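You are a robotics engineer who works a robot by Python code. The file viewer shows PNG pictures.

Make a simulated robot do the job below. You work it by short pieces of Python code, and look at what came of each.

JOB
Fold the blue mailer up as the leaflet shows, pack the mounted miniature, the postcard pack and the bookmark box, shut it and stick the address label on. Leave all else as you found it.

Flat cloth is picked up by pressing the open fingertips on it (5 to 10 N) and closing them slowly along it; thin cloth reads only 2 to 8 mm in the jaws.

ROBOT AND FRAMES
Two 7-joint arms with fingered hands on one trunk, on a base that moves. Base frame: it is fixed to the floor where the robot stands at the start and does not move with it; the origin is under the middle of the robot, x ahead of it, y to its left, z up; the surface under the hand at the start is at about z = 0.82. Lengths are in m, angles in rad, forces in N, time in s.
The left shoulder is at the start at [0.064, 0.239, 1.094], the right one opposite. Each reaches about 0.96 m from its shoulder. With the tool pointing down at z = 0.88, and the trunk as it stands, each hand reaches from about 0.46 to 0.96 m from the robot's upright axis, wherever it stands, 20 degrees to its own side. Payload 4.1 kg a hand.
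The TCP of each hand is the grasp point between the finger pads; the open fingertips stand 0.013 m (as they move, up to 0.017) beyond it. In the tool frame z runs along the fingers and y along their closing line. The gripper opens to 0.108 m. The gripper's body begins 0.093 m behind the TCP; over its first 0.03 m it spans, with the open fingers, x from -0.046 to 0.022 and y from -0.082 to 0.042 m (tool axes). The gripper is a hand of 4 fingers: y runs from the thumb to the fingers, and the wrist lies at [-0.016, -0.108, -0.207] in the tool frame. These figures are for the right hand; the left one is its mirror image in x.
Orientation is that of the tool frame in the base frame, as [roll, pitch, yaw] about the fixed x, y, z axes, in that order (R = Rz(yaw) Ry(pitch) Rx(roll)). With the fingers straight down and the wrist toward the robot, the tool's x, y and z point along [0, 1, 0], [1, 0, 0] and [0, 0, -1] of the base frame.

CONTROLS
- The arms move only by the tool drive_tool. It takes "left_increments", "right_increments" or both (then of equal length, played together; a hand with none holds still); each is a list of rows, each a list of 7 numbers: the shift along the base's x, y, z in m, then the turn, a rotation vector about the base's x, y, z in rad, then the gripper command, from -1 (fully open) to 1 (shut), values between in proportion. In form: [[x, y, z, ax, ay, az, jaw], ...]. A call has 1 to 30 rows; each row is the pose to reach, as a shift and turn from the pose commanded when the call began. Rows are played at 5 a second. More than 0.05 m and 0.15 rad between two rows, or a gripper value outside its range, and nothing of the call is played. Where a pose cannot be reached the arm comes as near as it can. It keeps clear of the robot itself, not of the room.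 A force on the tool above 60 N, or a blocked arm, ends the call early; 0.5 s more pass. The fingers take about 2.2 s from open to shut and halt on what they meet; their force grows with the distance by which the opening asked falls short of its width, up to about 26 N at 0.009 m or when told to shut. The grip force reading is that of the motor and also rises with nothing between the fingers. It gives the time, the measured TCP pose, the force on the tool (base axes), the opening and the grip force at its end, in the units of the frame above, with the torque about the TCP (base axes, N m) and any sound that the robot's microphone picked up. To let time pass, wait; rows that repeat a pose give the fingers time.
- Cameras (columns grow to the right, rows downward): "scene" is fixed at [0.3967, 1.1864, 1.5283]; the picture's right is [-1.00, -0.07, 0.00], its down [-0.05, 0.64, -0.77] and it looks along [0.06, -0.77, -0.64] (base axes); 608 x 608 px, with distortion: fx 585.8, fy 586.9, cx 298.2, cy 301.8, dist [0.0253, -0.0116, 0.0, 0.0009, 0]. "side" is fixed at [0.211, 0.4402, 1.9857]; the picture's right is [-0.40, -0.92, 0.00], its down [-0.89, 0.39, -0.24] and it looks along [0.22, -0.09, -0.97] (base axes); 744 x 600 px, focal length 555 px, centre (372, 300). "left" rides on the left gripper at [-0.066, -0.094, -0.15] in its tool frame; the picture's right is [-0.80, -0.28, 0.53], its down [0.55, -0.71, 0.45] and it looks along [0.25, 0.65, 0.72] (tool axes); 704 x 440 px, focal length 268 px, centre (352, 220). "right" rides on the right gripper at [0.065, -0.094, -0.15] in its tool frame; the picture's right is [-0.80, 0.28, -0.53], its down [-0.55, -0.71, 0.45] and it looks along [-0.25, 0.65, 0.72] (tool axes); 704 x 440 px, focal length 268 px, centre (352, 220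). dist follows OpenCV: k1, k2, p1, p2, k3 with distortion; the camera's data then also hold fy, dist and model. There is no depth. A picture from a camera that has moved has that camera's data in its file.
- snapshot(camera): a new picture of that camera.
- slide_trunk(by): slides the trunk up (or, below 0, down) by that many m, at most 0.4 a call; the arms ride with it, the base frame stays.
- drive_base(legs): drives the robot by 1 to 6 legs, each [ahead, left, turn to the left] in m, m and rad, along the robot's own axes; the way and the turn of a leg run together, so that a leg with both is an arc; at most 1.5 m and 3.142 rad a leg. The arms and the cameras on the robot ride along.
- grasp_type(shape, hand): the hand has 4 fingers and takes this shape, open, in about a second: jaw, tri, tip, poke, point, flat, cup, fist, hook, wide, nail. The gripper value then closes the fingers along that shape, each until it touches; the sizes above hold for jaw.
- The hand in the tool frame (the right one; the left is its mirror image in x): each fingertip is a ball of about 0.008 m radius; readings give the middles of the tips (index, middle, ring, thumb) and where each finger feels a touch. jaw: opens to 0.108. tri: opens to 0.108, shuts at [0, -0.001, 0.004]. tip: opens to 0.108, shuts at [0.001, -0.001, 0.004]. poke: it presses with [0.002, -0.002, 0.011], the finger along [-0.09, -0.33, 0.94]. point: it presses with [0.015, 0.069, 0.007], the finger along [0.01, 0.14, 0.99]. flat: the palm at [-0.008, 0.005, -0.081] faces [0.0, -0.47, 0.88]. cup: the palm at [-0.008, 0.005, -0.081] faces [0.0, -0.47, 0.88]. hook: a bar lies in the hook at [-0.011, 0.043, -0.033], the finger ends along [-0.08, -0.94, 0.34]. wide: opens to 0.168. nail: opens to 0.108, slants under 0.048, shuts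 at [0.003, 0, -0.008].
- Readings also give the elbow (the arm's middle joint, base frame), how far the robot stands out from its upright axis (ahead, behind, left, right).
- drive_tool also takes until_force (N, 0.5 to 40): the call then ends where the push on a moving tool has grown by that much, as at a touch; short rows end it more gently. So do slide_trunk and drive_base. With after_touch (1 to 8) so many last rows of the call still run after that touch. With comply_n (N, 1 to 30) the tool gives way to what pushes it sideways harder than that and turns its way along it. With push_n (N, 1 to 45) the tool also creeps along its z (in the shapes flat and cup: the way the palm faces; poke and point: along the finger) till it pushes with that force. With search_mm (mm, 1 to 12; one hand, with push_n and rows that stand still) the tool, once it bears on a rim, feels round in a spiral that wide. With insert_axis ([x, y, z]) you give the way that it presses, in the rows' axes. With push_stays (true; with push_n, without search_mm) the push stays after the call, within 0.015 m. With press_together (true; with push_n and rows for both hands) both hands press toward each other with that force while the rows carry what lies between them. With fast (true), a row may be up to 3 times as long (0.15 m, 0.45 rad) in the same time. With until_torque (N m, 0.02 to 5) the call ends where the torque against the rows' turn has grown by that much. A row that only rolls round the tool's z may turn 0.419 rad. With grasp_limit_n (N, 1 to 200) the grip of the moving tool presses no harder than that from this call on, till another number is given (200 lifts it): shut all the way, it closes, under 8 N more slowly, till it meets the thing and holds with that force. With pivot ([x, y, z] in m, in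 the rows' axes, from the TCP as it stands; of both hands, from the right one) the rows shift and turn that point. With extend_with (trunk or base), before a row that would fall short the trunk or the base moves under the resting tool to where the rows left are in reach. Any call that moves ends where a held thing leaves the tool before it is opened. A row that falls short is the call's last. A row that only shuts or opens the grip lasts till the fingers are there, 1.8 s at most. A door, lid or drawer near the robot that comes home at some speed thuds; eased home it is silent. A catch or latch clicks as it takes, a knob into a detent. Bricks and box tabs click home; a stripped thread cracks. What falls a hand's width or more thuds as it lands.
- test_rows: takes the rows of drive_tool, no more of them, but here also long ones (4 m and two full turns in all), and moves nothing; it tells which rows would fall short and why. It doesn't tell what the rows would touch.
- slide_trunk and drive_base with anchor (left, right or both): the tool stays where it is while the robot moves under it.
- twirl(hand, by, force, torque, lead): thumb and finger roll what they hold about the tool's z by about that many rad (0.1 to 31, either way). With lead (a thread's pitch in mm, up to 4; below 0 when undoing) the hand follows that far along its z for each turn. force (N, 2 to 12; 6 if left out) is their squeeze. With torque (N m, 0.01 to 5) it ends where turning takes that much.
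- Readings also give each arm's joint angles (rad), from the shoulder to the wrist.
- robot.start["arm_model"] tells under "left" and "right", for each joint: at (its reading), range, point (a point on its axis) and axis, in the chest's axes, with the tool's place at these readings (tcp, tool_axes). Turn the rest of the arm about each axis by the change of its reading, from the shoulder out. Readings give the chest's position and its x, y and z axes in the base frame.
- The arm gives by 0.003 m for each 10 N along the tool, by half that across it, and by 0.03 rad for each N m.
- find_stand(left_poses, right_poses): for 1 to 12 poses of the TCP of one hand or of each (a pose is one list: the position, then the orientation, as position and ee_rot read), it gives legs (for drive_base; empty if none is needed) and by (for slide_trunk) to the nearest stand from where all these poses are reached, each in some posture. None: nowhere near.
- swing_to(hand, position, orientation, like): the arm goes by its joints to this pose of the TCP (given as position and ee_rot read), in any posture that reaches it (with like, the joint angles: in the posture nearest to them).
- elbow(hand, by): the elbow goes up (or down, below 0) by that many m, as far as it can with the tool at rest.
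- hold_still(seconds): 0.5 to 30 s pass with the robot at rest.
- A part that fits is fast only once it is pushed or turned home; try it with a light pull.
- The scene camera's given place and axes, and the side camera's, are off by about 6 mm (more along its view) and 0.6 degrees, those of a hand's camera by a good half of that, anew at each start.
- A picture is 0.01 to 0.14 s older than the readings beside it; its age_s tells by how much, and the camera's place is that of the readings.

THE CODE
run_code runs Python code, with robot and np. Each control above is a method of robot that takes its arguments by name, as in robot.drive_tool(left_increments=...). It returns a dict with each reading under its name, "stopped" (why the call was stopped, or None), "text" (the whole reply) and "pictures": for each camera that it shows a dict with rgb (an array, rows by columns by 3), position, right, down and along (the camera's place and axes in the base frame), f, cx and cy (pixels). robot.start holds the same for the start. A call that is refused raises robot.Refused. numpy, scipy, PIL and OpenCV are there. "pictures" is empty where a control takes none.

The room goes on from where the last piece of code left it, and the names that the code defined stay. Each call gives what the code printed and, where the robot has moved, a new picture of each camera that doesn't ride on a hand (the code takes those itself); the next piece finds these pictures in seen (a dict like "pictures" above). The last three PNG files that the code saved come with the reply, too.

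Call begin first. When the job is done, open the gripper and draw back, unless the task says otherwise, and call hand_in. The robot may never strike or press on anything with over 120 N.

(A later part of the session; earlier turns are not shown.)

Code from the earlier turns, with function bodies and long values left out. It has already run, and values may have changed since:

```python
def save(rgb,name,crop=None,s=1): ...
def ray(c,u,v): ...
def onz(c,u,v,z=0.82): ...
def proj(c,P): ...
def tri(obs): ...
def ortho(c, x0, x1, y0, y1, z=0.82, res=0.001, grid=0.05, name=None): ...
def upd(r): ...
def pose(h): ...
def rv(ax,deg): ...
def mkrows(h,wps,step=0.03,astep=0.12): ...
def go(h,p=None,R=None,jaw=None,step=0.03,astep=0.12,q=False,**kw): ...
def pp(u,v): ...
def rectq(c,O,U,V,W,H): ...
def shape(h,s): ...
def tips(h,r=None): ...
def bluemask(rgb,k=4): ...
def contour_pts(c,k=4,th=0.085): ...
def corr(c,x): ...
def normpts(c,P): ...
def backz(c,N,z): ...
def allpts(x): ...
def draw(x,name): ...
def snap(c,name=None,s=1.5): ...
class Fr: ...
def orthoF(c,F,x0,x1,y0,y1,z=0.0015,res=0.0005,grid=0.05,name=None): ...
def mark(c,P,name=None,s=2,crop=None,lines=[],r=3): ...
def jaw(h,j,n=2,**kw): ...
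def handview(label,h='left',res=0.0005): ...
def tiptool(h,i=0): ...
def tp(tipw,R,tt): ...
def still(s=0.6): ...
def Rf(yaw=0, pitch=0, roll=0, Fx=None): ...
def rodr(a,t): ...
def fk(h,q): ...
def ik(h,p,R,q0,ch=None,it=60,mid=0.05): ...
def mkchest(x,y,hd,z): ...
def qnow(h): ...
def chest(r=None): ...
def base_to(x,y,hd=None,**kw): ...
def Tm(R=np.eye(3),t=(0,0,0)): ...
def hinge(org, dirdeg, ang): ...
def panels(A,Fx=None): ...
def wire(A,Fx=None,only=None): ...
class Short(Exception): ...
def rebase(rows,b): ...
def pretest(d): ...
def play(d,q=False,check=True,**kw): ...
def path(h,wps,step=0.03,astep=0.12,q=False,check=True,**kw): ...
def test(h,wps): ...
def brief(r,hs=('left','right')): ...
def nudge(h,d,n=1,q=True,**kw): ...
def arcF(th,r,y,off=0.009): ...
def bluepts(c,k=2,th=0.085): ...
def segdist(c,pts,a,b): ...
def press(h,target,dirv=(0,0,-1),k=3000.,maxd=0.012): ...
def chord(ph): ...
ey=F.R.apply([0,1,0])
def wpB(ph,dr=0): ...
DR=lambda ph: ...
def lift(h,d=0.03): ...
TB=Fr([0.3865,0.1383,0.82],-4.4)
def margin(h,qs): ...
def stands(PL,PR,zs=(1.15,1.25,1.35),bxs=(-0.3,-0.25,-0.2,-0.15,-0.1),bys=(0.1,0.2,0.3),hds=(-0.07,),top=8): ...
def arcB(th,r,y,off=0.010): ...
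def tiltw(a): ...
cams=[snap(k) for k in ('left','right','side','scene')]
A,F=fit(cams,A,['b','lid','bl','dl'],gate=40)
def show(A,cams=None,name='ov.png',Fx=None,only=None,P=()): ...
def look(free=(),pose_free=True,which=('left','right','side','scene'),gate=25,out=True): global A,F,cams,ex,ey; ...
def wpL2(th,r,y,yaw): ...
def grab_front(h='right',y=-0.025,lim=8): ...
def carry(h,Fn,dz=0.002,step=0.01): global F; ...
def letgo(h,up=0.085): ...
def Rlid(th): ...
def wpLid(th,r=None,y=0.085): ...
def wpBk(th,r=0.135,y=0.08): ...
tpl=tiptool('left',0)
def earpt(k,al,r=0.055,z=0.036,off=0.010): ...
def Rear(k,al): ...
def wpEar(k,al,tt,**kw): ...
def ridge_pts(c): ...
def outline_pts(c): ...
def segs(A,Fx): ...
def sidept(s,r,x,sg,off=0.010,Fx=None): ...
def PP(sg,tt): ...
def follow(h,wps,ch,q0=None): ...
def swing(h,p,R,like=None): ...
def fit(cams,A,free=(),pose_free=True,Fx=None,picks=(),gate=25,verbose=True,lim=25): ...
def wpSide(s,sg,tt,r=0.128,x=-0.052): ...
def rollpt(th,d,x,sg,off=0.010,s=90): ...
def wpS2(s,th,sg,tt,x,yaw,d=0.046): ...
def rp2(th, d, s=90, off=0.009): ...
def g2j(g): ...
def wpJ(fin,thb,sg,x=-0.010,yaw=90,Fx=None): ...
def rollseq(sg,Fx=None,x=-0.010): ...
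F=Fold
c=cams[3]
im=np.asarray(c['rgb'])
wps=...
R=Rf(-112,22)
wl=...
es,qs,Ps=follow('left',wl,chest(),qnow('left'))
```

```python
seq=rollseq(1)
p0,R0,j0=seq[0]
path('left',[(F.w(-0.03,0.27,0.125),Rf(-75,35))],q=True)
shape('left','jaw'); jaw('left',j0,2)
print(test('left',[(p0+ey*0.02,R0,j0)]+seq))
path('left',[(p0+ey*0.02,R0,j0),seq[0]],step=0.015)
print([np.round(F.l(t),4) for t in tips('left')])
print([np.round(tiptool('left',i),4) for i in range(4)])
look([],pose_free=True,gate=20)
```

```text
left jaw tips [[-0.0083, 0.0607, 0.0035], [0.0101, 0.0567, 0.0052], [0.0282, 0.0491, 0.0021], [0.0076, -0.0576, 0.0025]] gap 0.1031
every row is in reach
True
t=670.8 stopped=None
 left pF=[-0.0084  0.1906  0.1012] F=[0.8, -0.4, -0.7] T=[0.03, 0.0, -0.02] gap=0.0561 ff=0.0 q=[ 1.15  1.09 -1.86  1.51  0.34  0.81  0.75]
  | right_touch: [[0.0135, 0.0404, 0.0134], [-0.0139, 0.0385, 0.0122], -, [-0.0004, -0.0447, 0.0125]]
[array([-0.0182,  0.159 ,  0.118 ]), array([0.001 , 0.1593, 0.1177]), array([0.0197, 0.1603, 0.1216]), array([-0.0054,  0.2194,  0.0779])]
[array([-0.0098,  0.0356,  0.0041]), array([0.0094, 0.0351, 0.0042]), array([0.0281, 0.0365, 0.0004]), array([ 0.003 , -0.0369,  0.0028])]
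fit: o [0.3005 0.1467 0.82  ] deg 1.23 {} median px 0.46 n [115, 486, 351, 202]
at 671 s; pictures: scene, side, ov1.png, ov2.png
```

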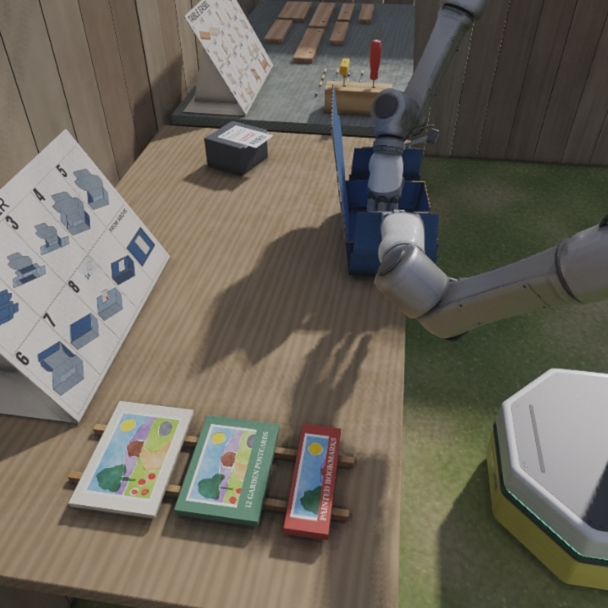

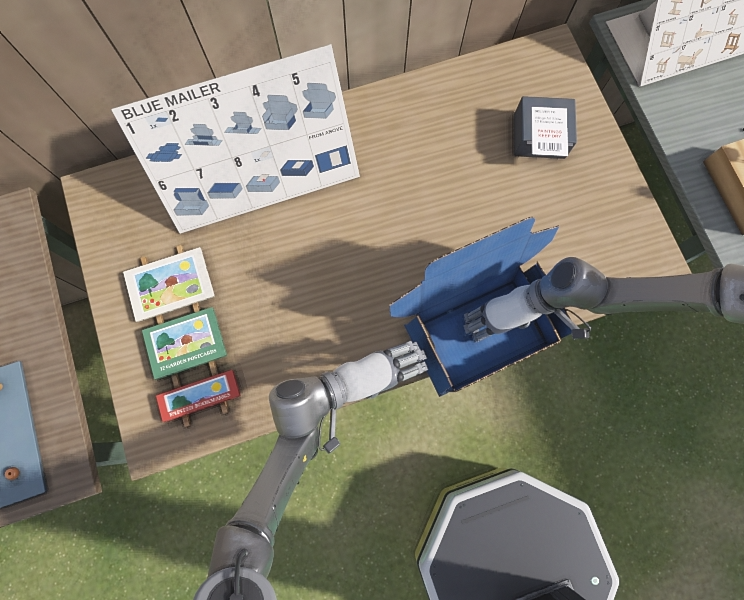

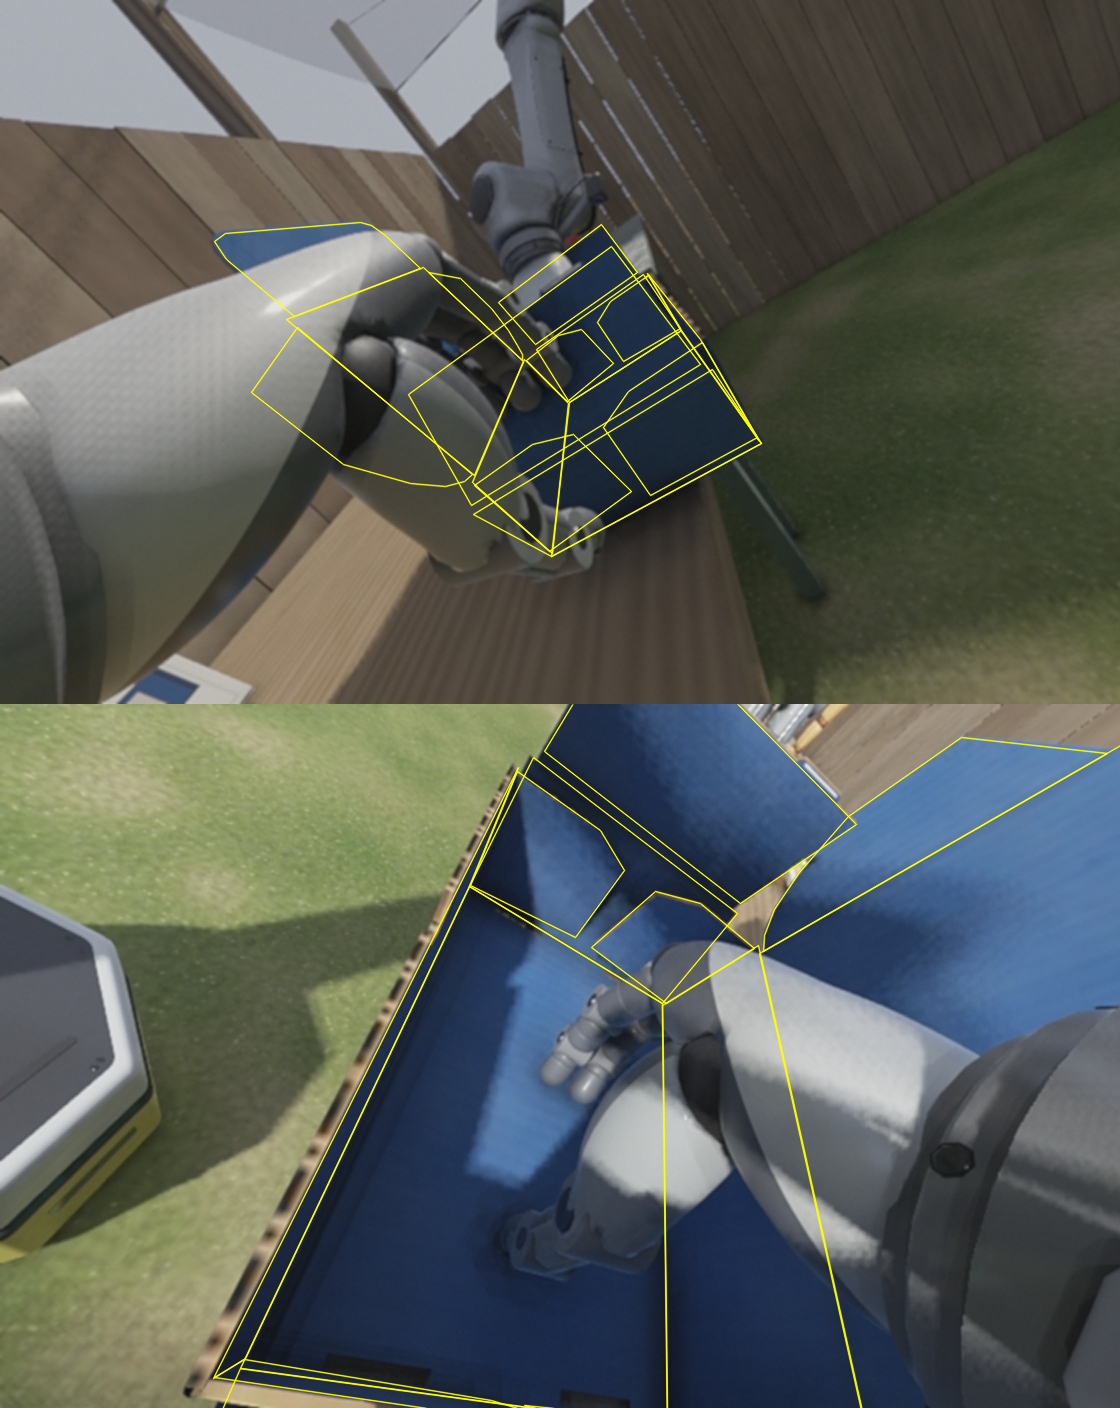

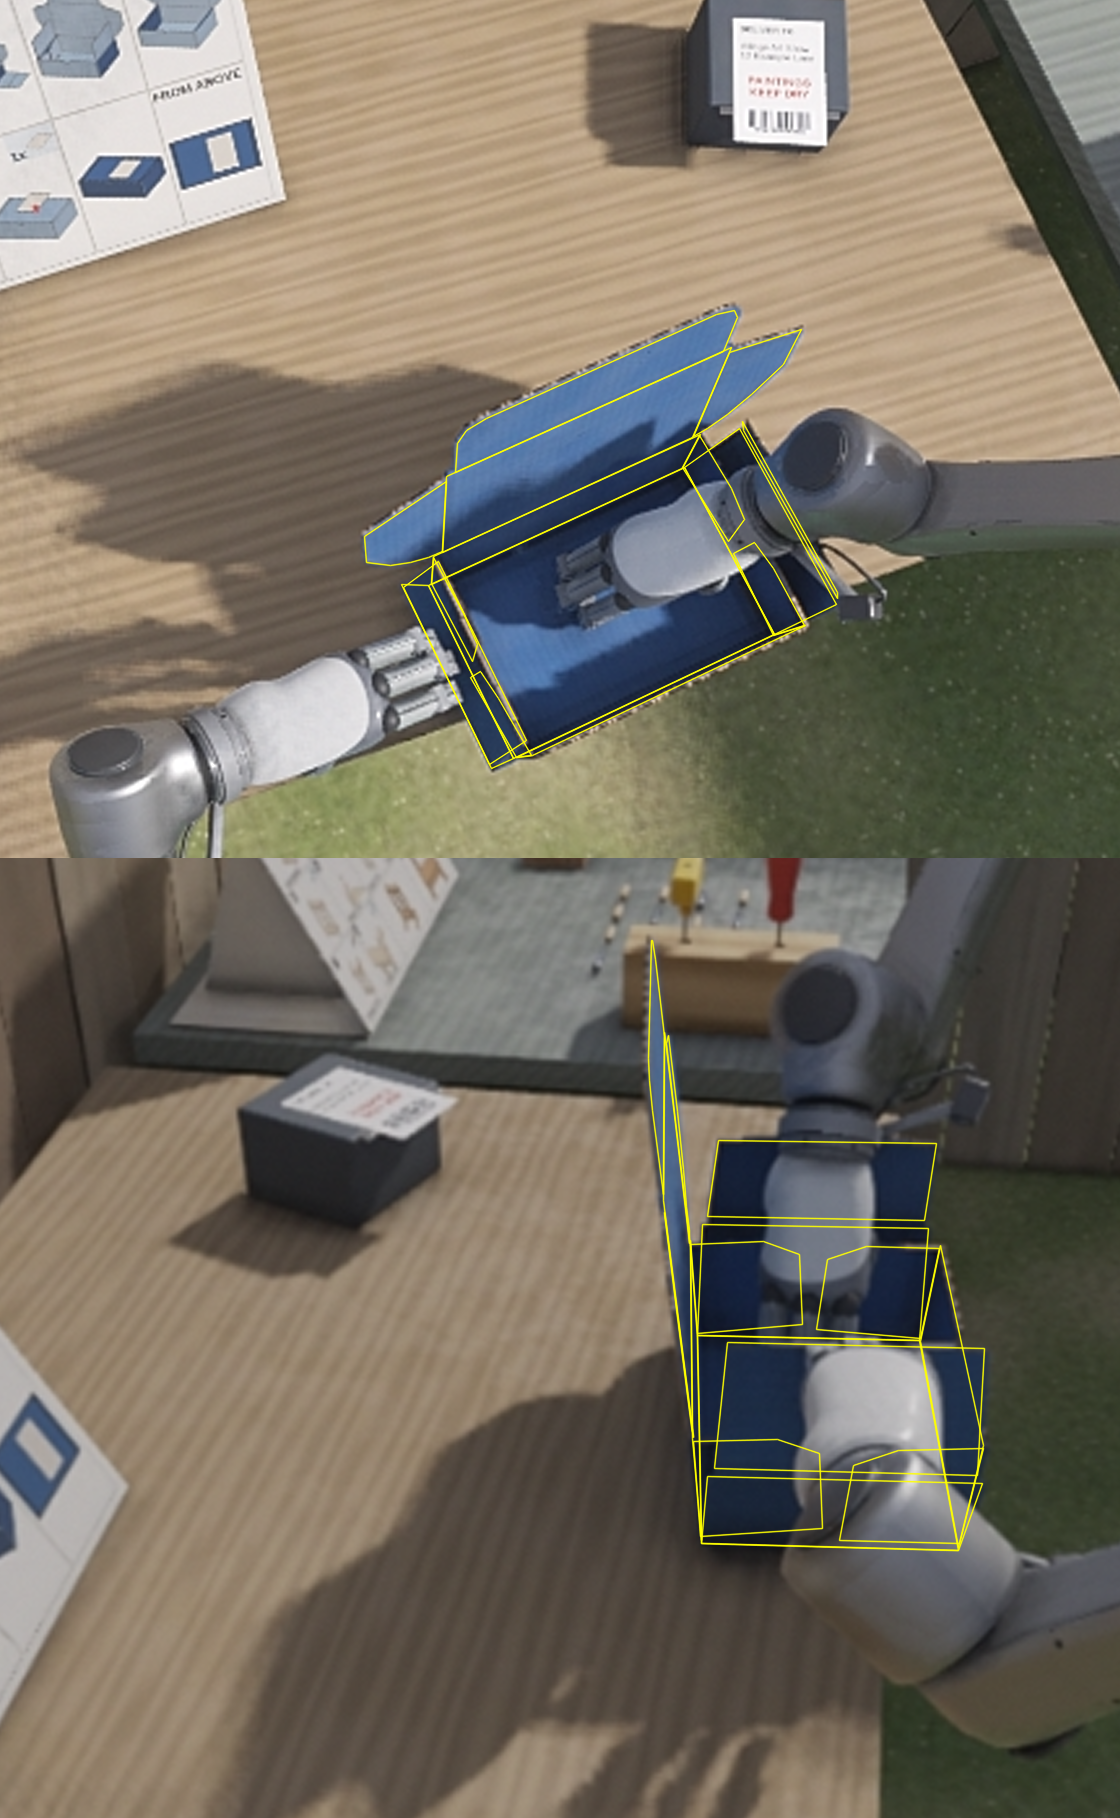

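```python
def rep(h,o=None):
    r=still(0.5); o='right' if h=='left' else 'left'
    print(' F',np.round(F.R.inv().apply(r[h+'_force']),1),'other',np.round(F.R.inv().apply(r[o+'_force']),1),'gap %.4f ff %.1f'%(r[h+'_finger_gap'],r[h+'_finger_force']),[np.round(F.l(t)[1:],4).tolist() for t in tips(h)],[l[len(h)+7:] for l in r['text'].split('\n') if l.startswith(h+'_touch')])
    return r
def extra(r):
    for l in r['text'].split('\n'):
        if any(w in l.lower() for w in ('click','sound','thud','heard','microphone','snap')): print('  !!',l)
press('right',17)
for w in seq[1:5]:
    r=path('left',[w],step=0.007,q=True); extra(r); rep('left')
A['sl']=90;A['il']=90
look(['sl','il','b'],pose_free=True,gate=20)
```

```text
right press 15.4 N after 0.0000 ['right_touch: [[0.0131, 0.0399, 0.0132], [-0.0145, 0.0387, 0.0122], -, [-0.0006, -0.0452, 0.0114]]']
 F [ 0.7 -0.1  1.3] other [ 0.1 -0.8 16. ] gap 0.0560 ff 0.0 [[0.1244, 0.1233], [0.1247, 0.123], [0.1257, 0.1269], [0.1848, 0.0832]] []
 F [-0.5  0.4  0. ] other [-0.3 -0.7 14.6] gap 0.0559 ff 0.0 [[0.0873, 0.119], [0.0879, 0.119], [0.089, 0.1229], [0.1482, 0.0797]] [' [[-0.0132, 0.0371, 0.0139], -, -, -]']
 F [0.4 1.2 2. ] other [ 0.3 -1.3 14. ] gap 0.0563 ff 0.0 [[0.0764, 0.1061], [0.0759, 0.1063], [0.078, 0.1096], [0.1372, 0.0661]] [' [-, [0.0133, 0.0351, 0.0133], -, -]']
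 F [0.9 0.8 1.6] other [-0.  -1.1 13.8] gap 0.0570 ff 0.1 [[0.0688, 0.0899], [0.0677, 0.0904], [0.0703, 0.0934], [0.1289, 0.0502]] [' [[-0.0074, 0.0323, 0.01], [0.0076, 0.0356, 0.0132], -, [0.0043, -0.0297, 0.0078]]']
fit: o [0.3006 0.1465 0.82  ] deg 1.18 {'sl': 91.3, 'il': 88.1, 'b': 84.3} median px 0.66 n [436, 562, 291, 194]
at 679 s; pictures: scene, side, ov1.png, ov2.png
```

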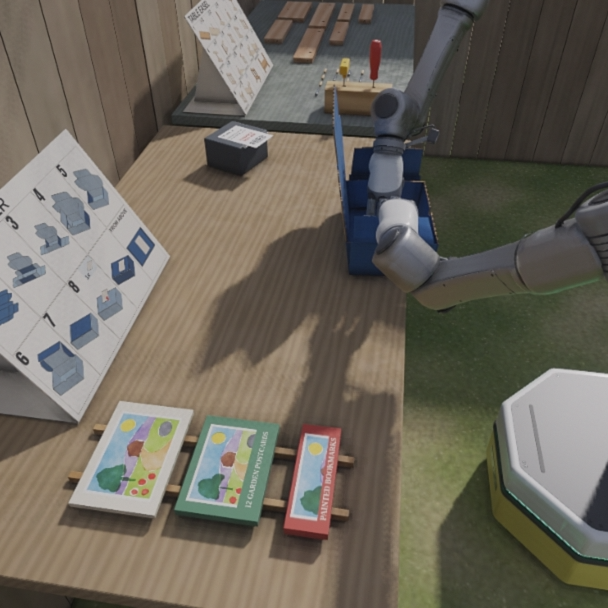

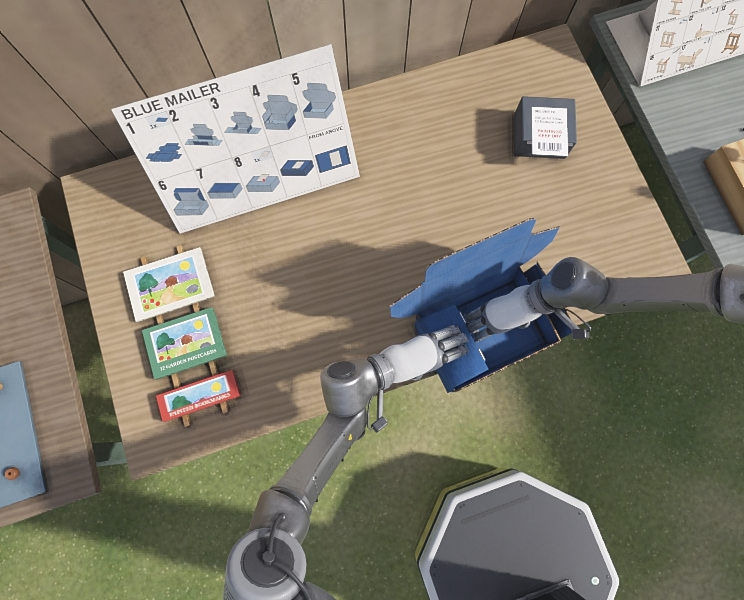

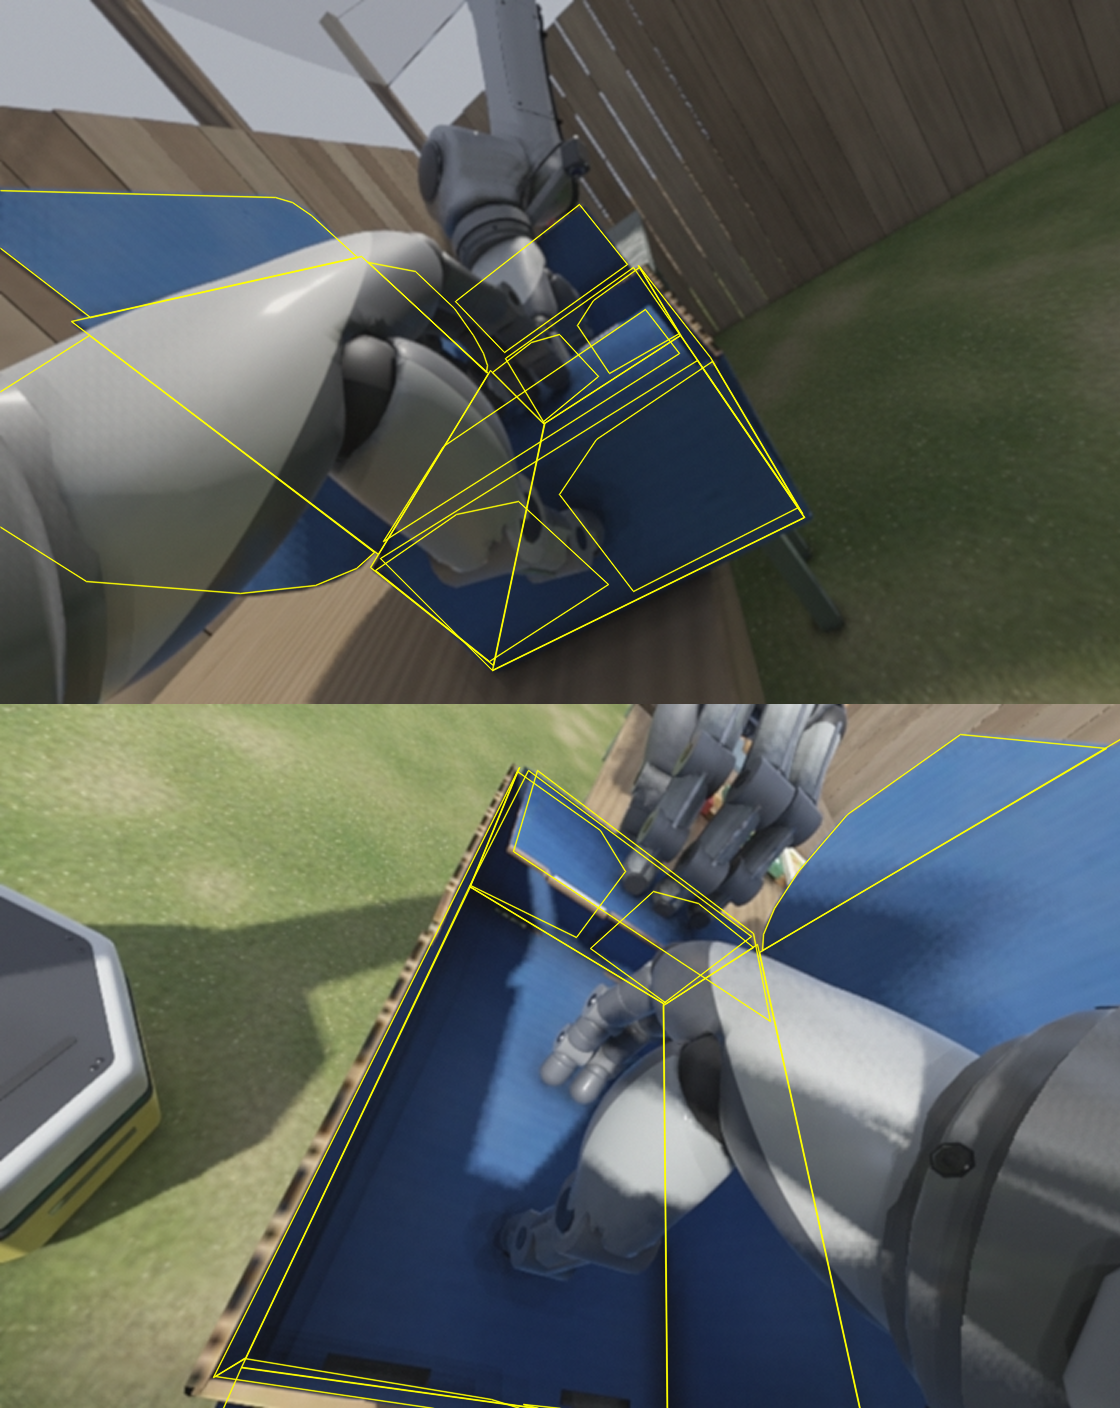

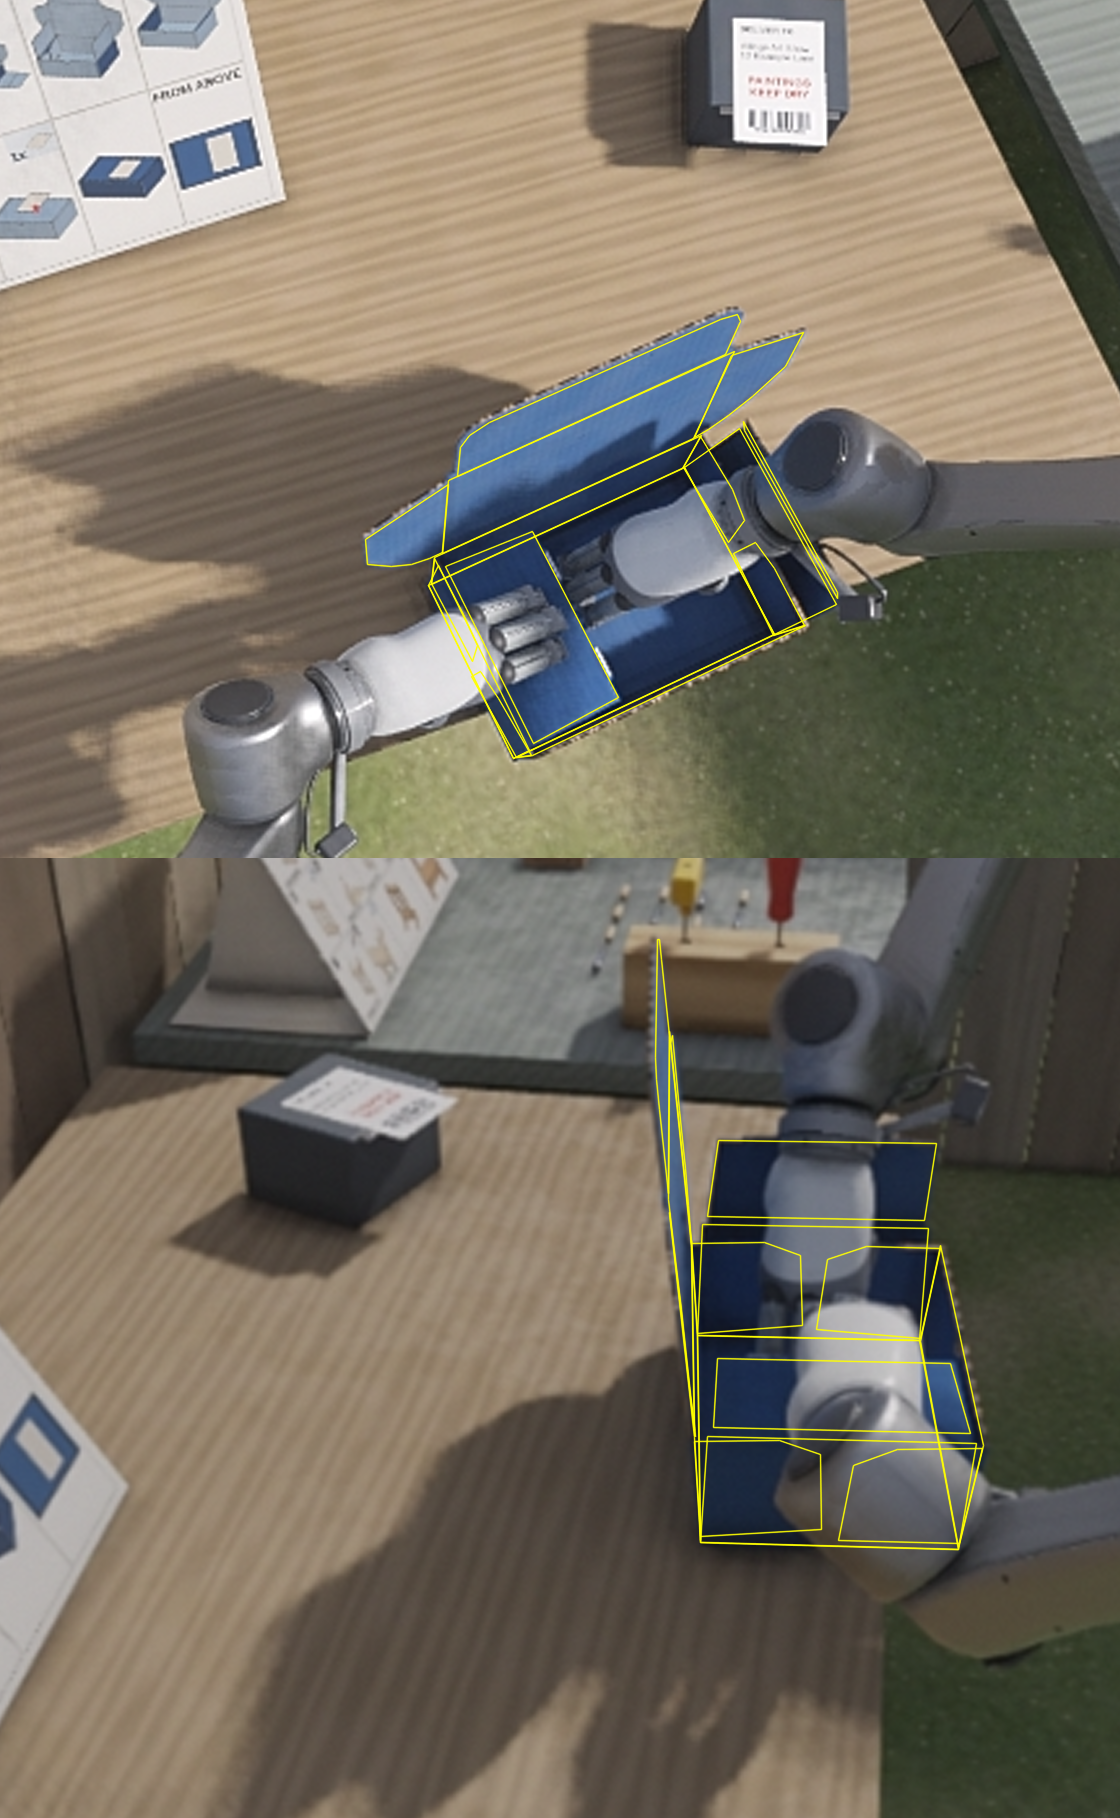

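```python
for w in seq[5:8]:
    r=path('left',[w],step=0.004,astep=0.05,q=True); extra(r); rep('left')
A['il']=150
c=snap('right'); c2=snap('left'); show(A,[c2,c],'ov1.png')
```

```text
F [0.5 1.1 2.1] other [-0.  -0.8 14.8] gap 0.0463 ff 1.1 [[0.0696, 0.0738], [0.068, 0.074], [0.0754, 0.0768], [0.1279, 0.0511]] [' [[-0.0087, 0.0264, 0.0103], [0.0079, 0.032, 0.0141], -, [0.0031, -0.0242, 0.0058]]']
 F [0.3 0.4 3. ] other [ 0.5 -0.4 14.5] gap 0.0398 ff 1.3 [[0.0749, 0.0589], [0.074, 0.059], [0.0788, 0.0621], [0.128, 0.0496]] [' [[-0.0087, 0.0224, 0.0098], [0.0071, 0.0243, 0.0111], [0.0266, 0.0192, 0.005], [0.0017, -0.0196, 0.004]]']
 F [1.4 2.5 2.6] other [-0.4 -1.3 15.5] gap 0.0305 ff 6.5 [[0.0861, 0.045], [0.0848, 0.0456], [0.085, 0.0494], [0.1268, 0.0435]] [' [[-0.0087, 0.0154, 0.0065], [0.0093, 0.0153, 0.0058], -, [0.0009, -0.0141, 0.0033]]']
at 684 s; pictures: scene, side, ov1.png
```

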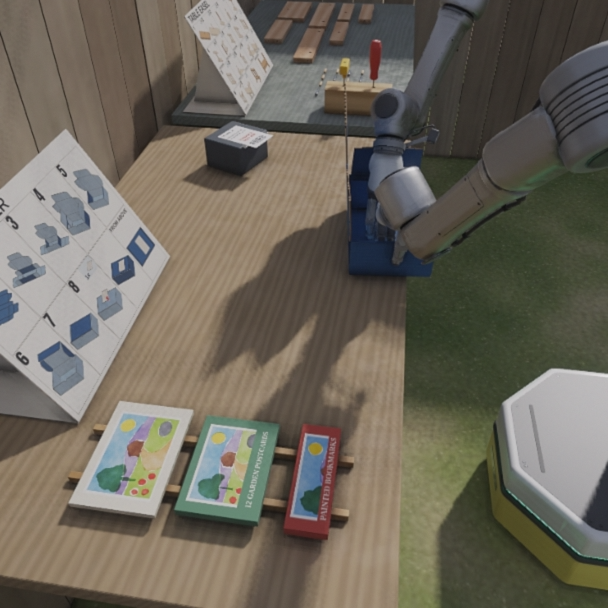

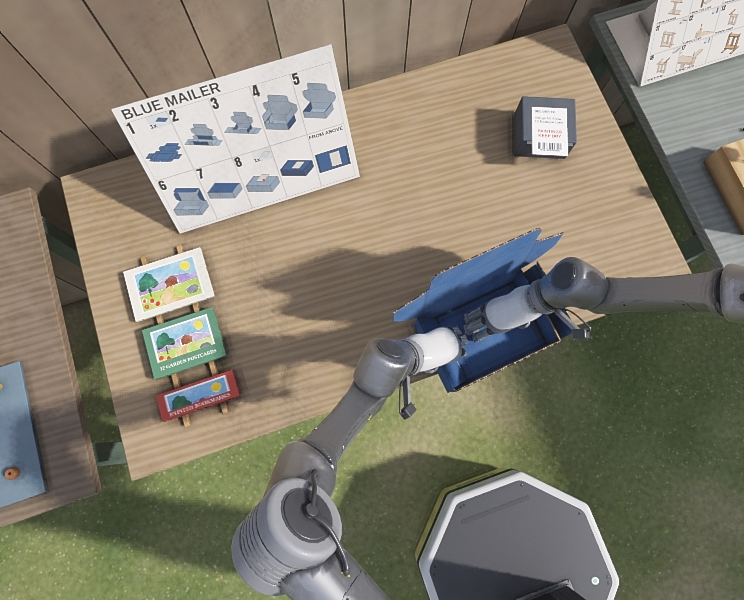

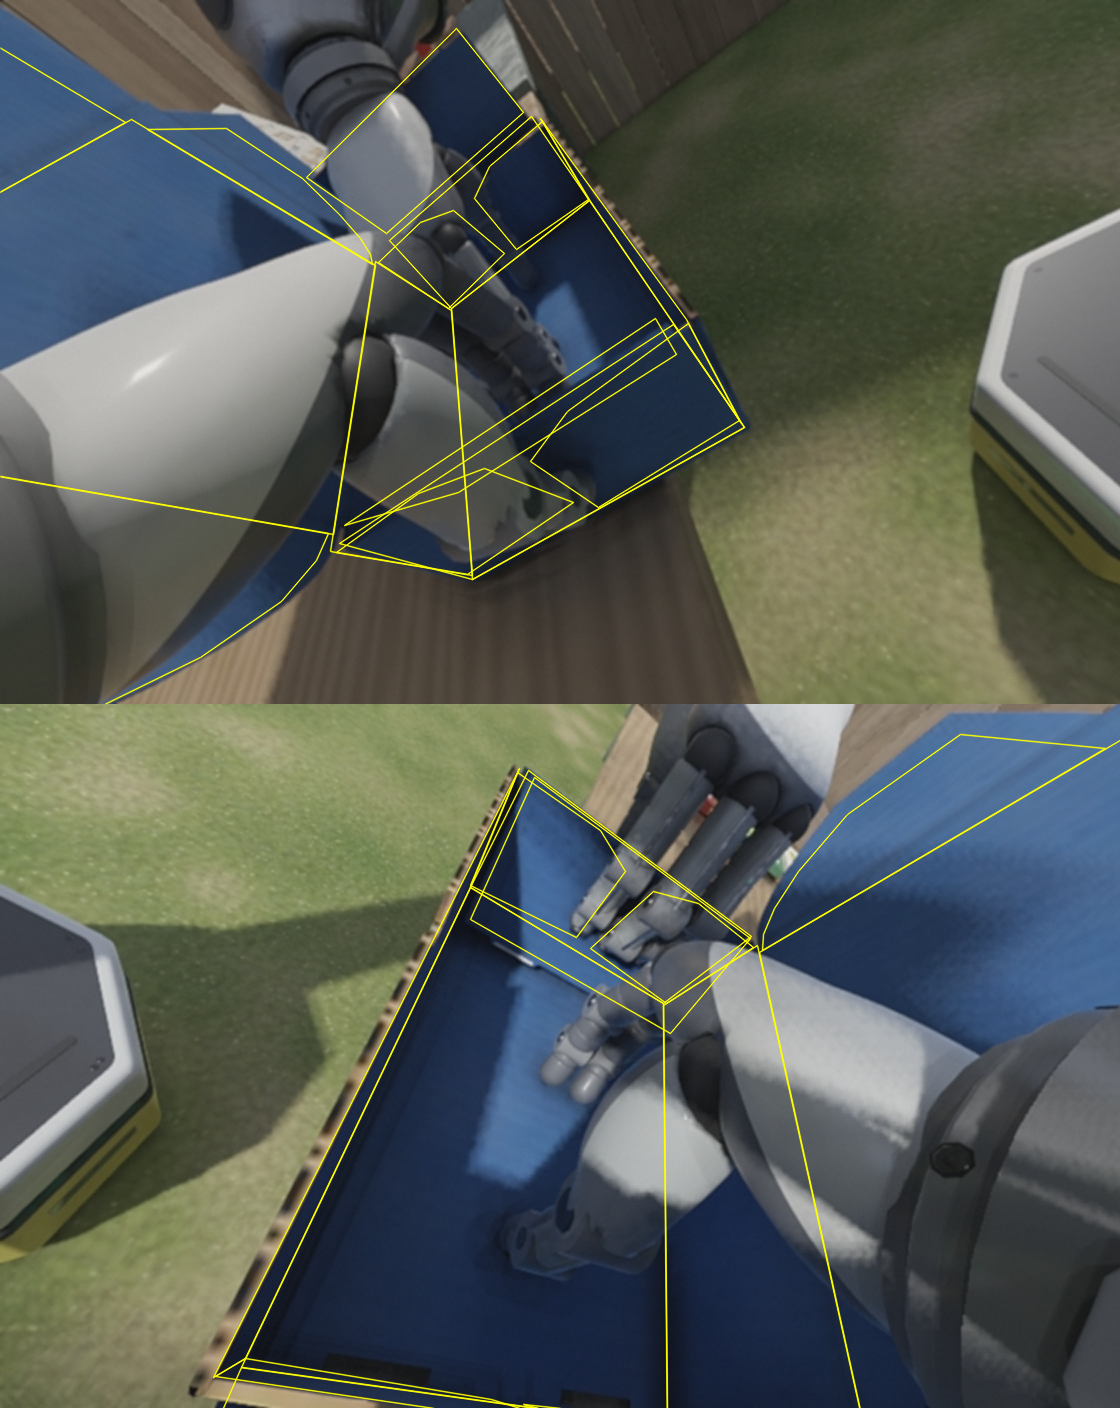

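```python
for w in seq[8:]:
    r=path('left',[w],step=0.003,astep=0.04,q=True); extra(r); r=rep('left'); extra(r)
r=jaw('left',1.0,4); extra(r); r=rep('left'); extra(r)
A['il']=180
look(['b','f'],pose_free=True,gate=20,out=False)
save(cams[1]['rgb'],'r.png',s=1.6); show(A,cams[:2],'ov1.png')
```

```text
F [3.2 0.5 6.9] other [-0.2 -0.6 14.5] gap 0.0223 ff 12.6 [[0.0937, 0.041], [0.0936, 0.0426], [0.0936, 0.0462], [0.1263, 0.0432]] [' [[-0.0087, 0.0119, 0.0043], [0.0097, 0.0125, 0.0051], [0.0272, 0.0108, 0.0012], [-0.0004, -0.0105, 0.0021]]']
 F [ 5.5 -6.  15. ] other [ 0.9 -0.2 15.3] gap 0.0201 ff 25.6 [[0.0967, 0.0408], [0.0954, 0.0419], [0.0965, 0.0447], [0.127, 0.0429]] [' [[-0.009, 0.0117, 0.0057], [0.0085, 0.012, 0.0076], [0.027, 0.0114, 0.0012], [-0.0003, -0.009, 0.0016]]']
 F [ 4.9 -5.8 15.6] other [ 1.4  0.7 14.7] gap 0.0206 ff 26.1 [[0.096, 0.0405], [0.0957, 0.0432], [0.0965, 0.0446], [0.1271, 0.0428]] [' [[-0.0076, 0.0117, 0.0051], [0.0075, 0.0128, 0.0062], [0.0272, 0.0113, 0.0012], [-0.0004, -0.009, 0.0023]]']
fit: o [0.2988 0.1472 0.82  ] deg 1.33 {'b': 87.8, 'f': 88.1} median px 0.81 n [432, 483, 305, 63]
at 689 s; pictures: scene, side, r.png, ov1.png
```

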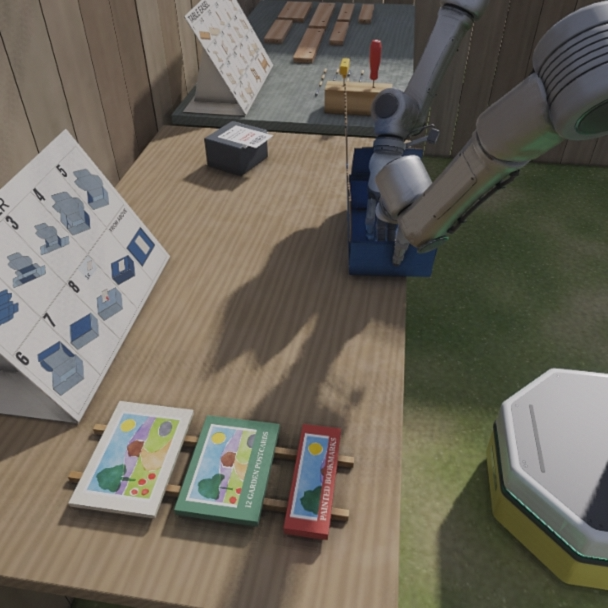

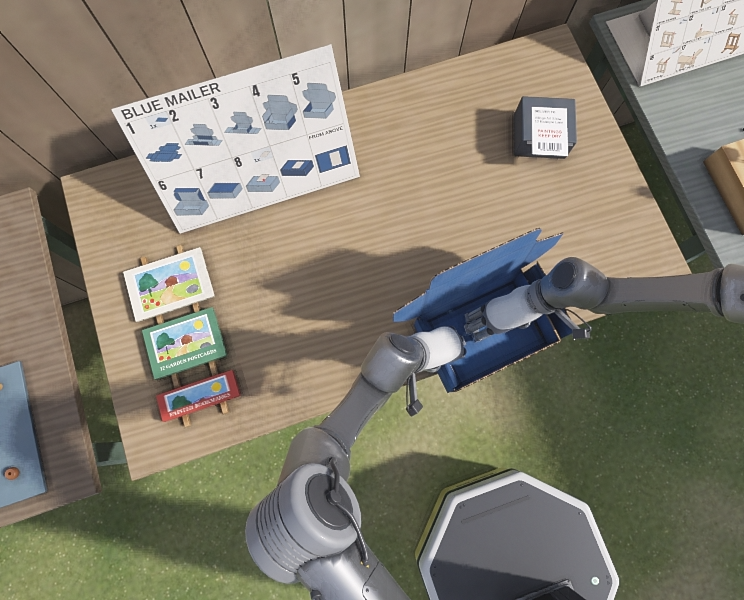

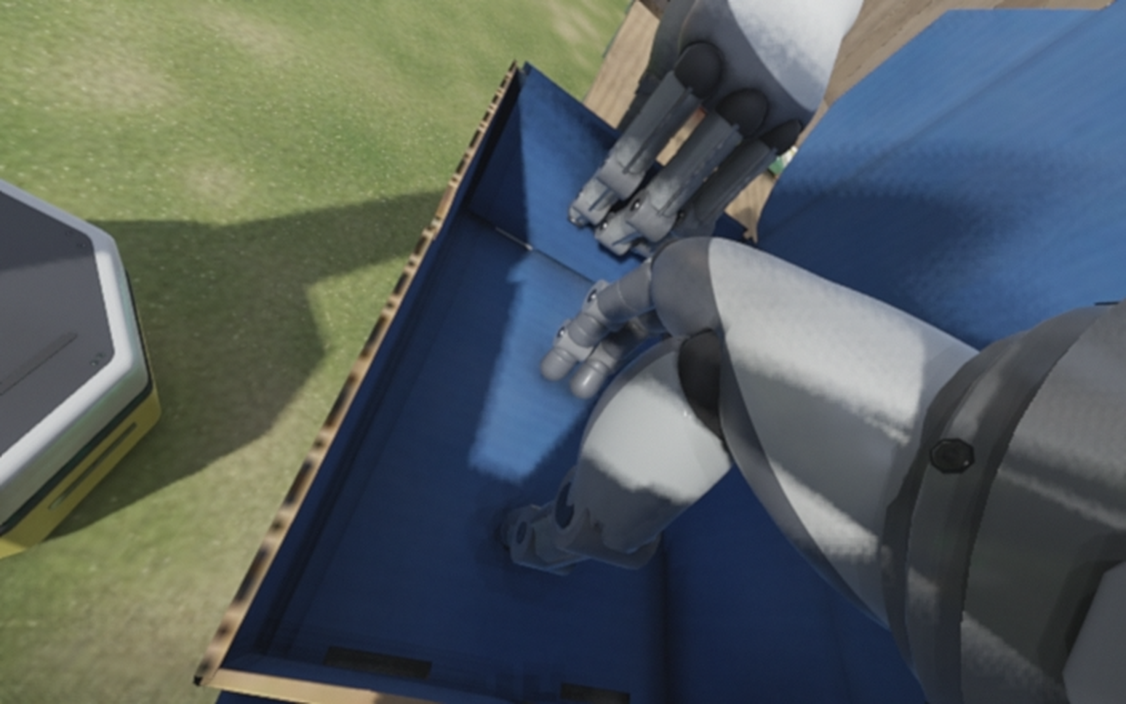

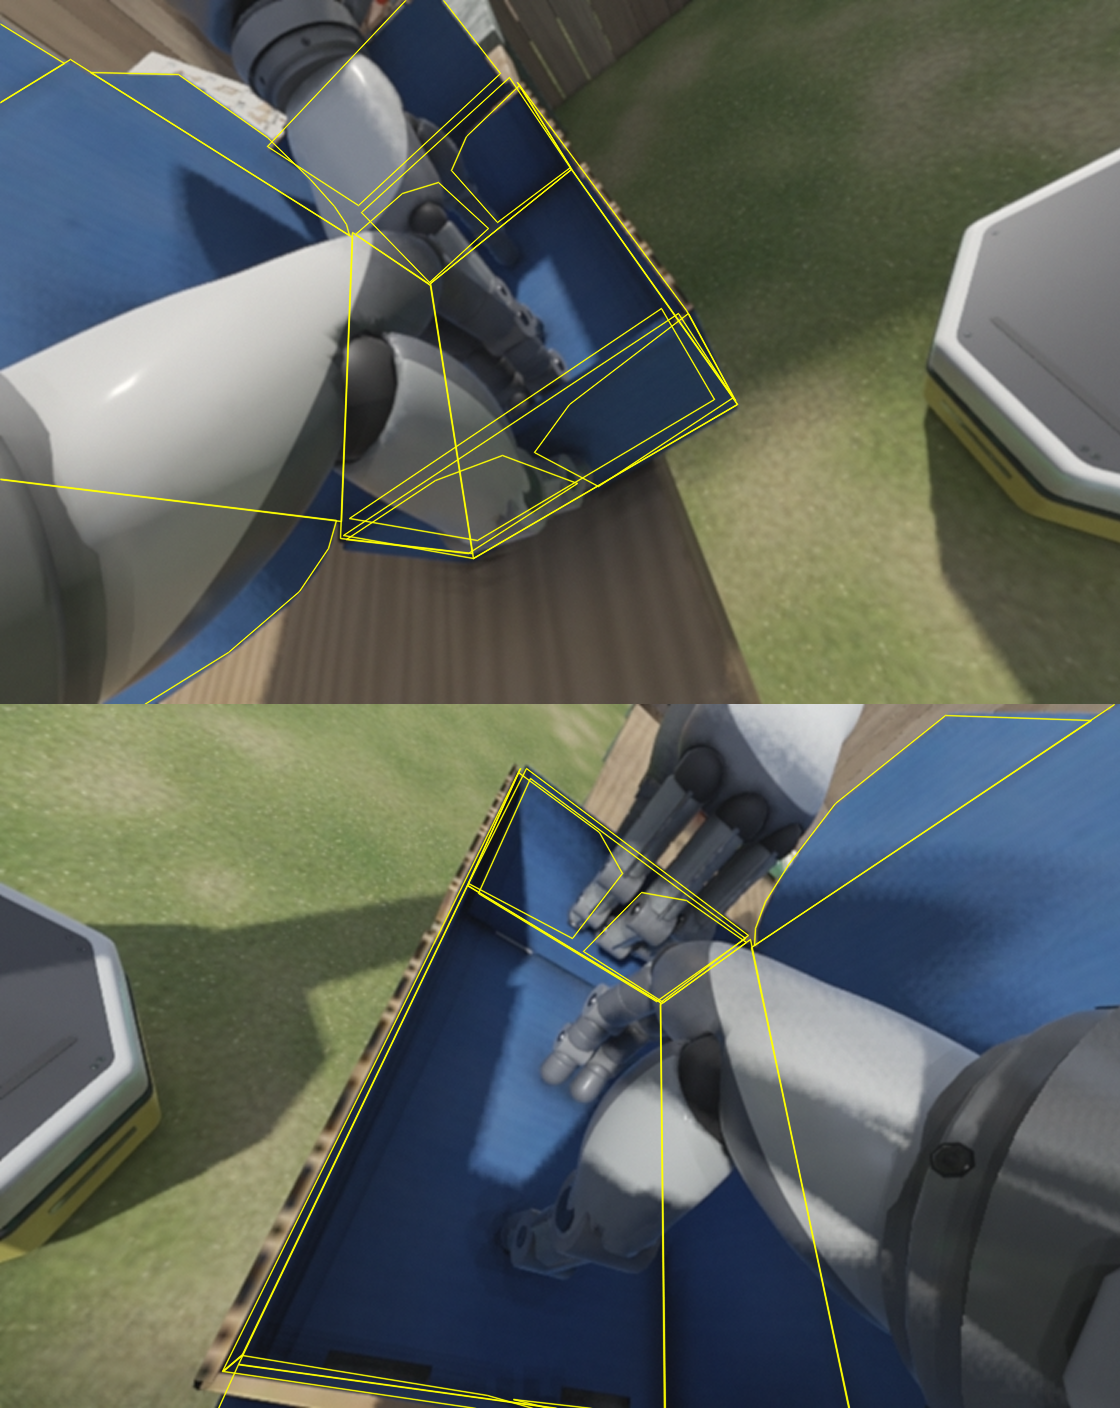

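```python
r=nudge('left',F.R.apply([0.001,-0.001,0.003]),2); extra(r); r=rep('left'); extra(r)
c=snap('right'); im=np.asarray(c['rgb']); save(im[20:200,260:500],'crop.png',s=4.5)
orthoF(c,F,-0.085,0.04,0.06,0.13,z=0.002,res=0.00015,grid=0.01,name='o.png')
print(r['text'])
```

```text
F [ 2.3 -4.6  9. ] other [ 0.7 -0.9 14.3] gap 0.0207 ff 25.8 [[0.0954, 0.0406], [0.095, 0.0433], [0.0962, 0.0455], [0.1264, 0.043]] [' [[-0.0077, 0.0123, 0.0052], [0.0076, 0.0121, 0.0073], [0.0271, 0.0104, 0.001], [-0.0008, -0.0085, 0.003]]']
t: 690.7
left_position: [0.2884, 0.2589, 0.8648]
left_ee_rot: [-3.132, 0.0, 0.017]
left_force: [2.4, -4.5, 9.0]
left_mean force: [2.53, -3.95, 8.88]
left_torque: [-0.22, 0.0, -0.07]
left_finger_gap: 0.0207
left_finger_force: 25.8
left_shape: jaw
left_fingertips: [[-0.0086, 0.0166, 0.004], [0.0088, 0.0169, 0.0013], [0.0282, 0.0155, -0.0008], [0.0002, -0.0145, 0.0019]]
left_touch: [[-0.0077, 0.0123, 0.0052], [0.0076, 0.0121, 0.0073], [0.0271, 0.0104, 0.001], [-0.0008, -0.0085, 0.003]]
left_joint angles: [1.576, 0.757, -2.313, 1.573, 0.211, 0.314, 1.147]
left_elbow: [0.1459, 0.5537, 1.3155]
right_position: [0.2991, 0.1182, 0.8349]
right_ee_rot: [3.137, -0.006, 2.99]
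right_force: [0.7, -0.9, 14.3]
right_mean force: [0.5, -0.8, 14.21]
right_torque: [-0.03, 0.05, 0.04]
right_finger_gap: 0.0632
right_finger_force: 0.6
right_shape: jaw
right_fingertips: [[0.0091, 0.0387, 0.0041], [-0.0102, 0.0396, 0.004], [-0.0285, 0.0412, -0.0007], [-0.0042, -0.0399, 0.0021]]
right_touch: [[0.0132, 0.0406, 0.0132], [-0.0141, 0.0389, 0.0115], -, [-0.0002, -0.0437, 0.0124]]
right_joint angles: [1.531, 0.59, -2.299, 1.398, 0.286, 0.356, 1.143]
right_elbow: [0.1107, -0.1534, 1.2797]
trunk travel left (down, up): [-0.772, 0.168]
robot x, y, heading: [-0.3322, 0.2116, -0.079]
stands out: [0.693, 0.289, 0.461, 0.406]
chest position: [-0.3247, 0.208, 1.2658]
chest axes: [[0.9969, -0.078, -0.0031], [0.078, 0.997, 0.0003], [0.0031, -0.0006, 1.0]]
at 691 s; pictures: scene, side, crop.png, o.png
```

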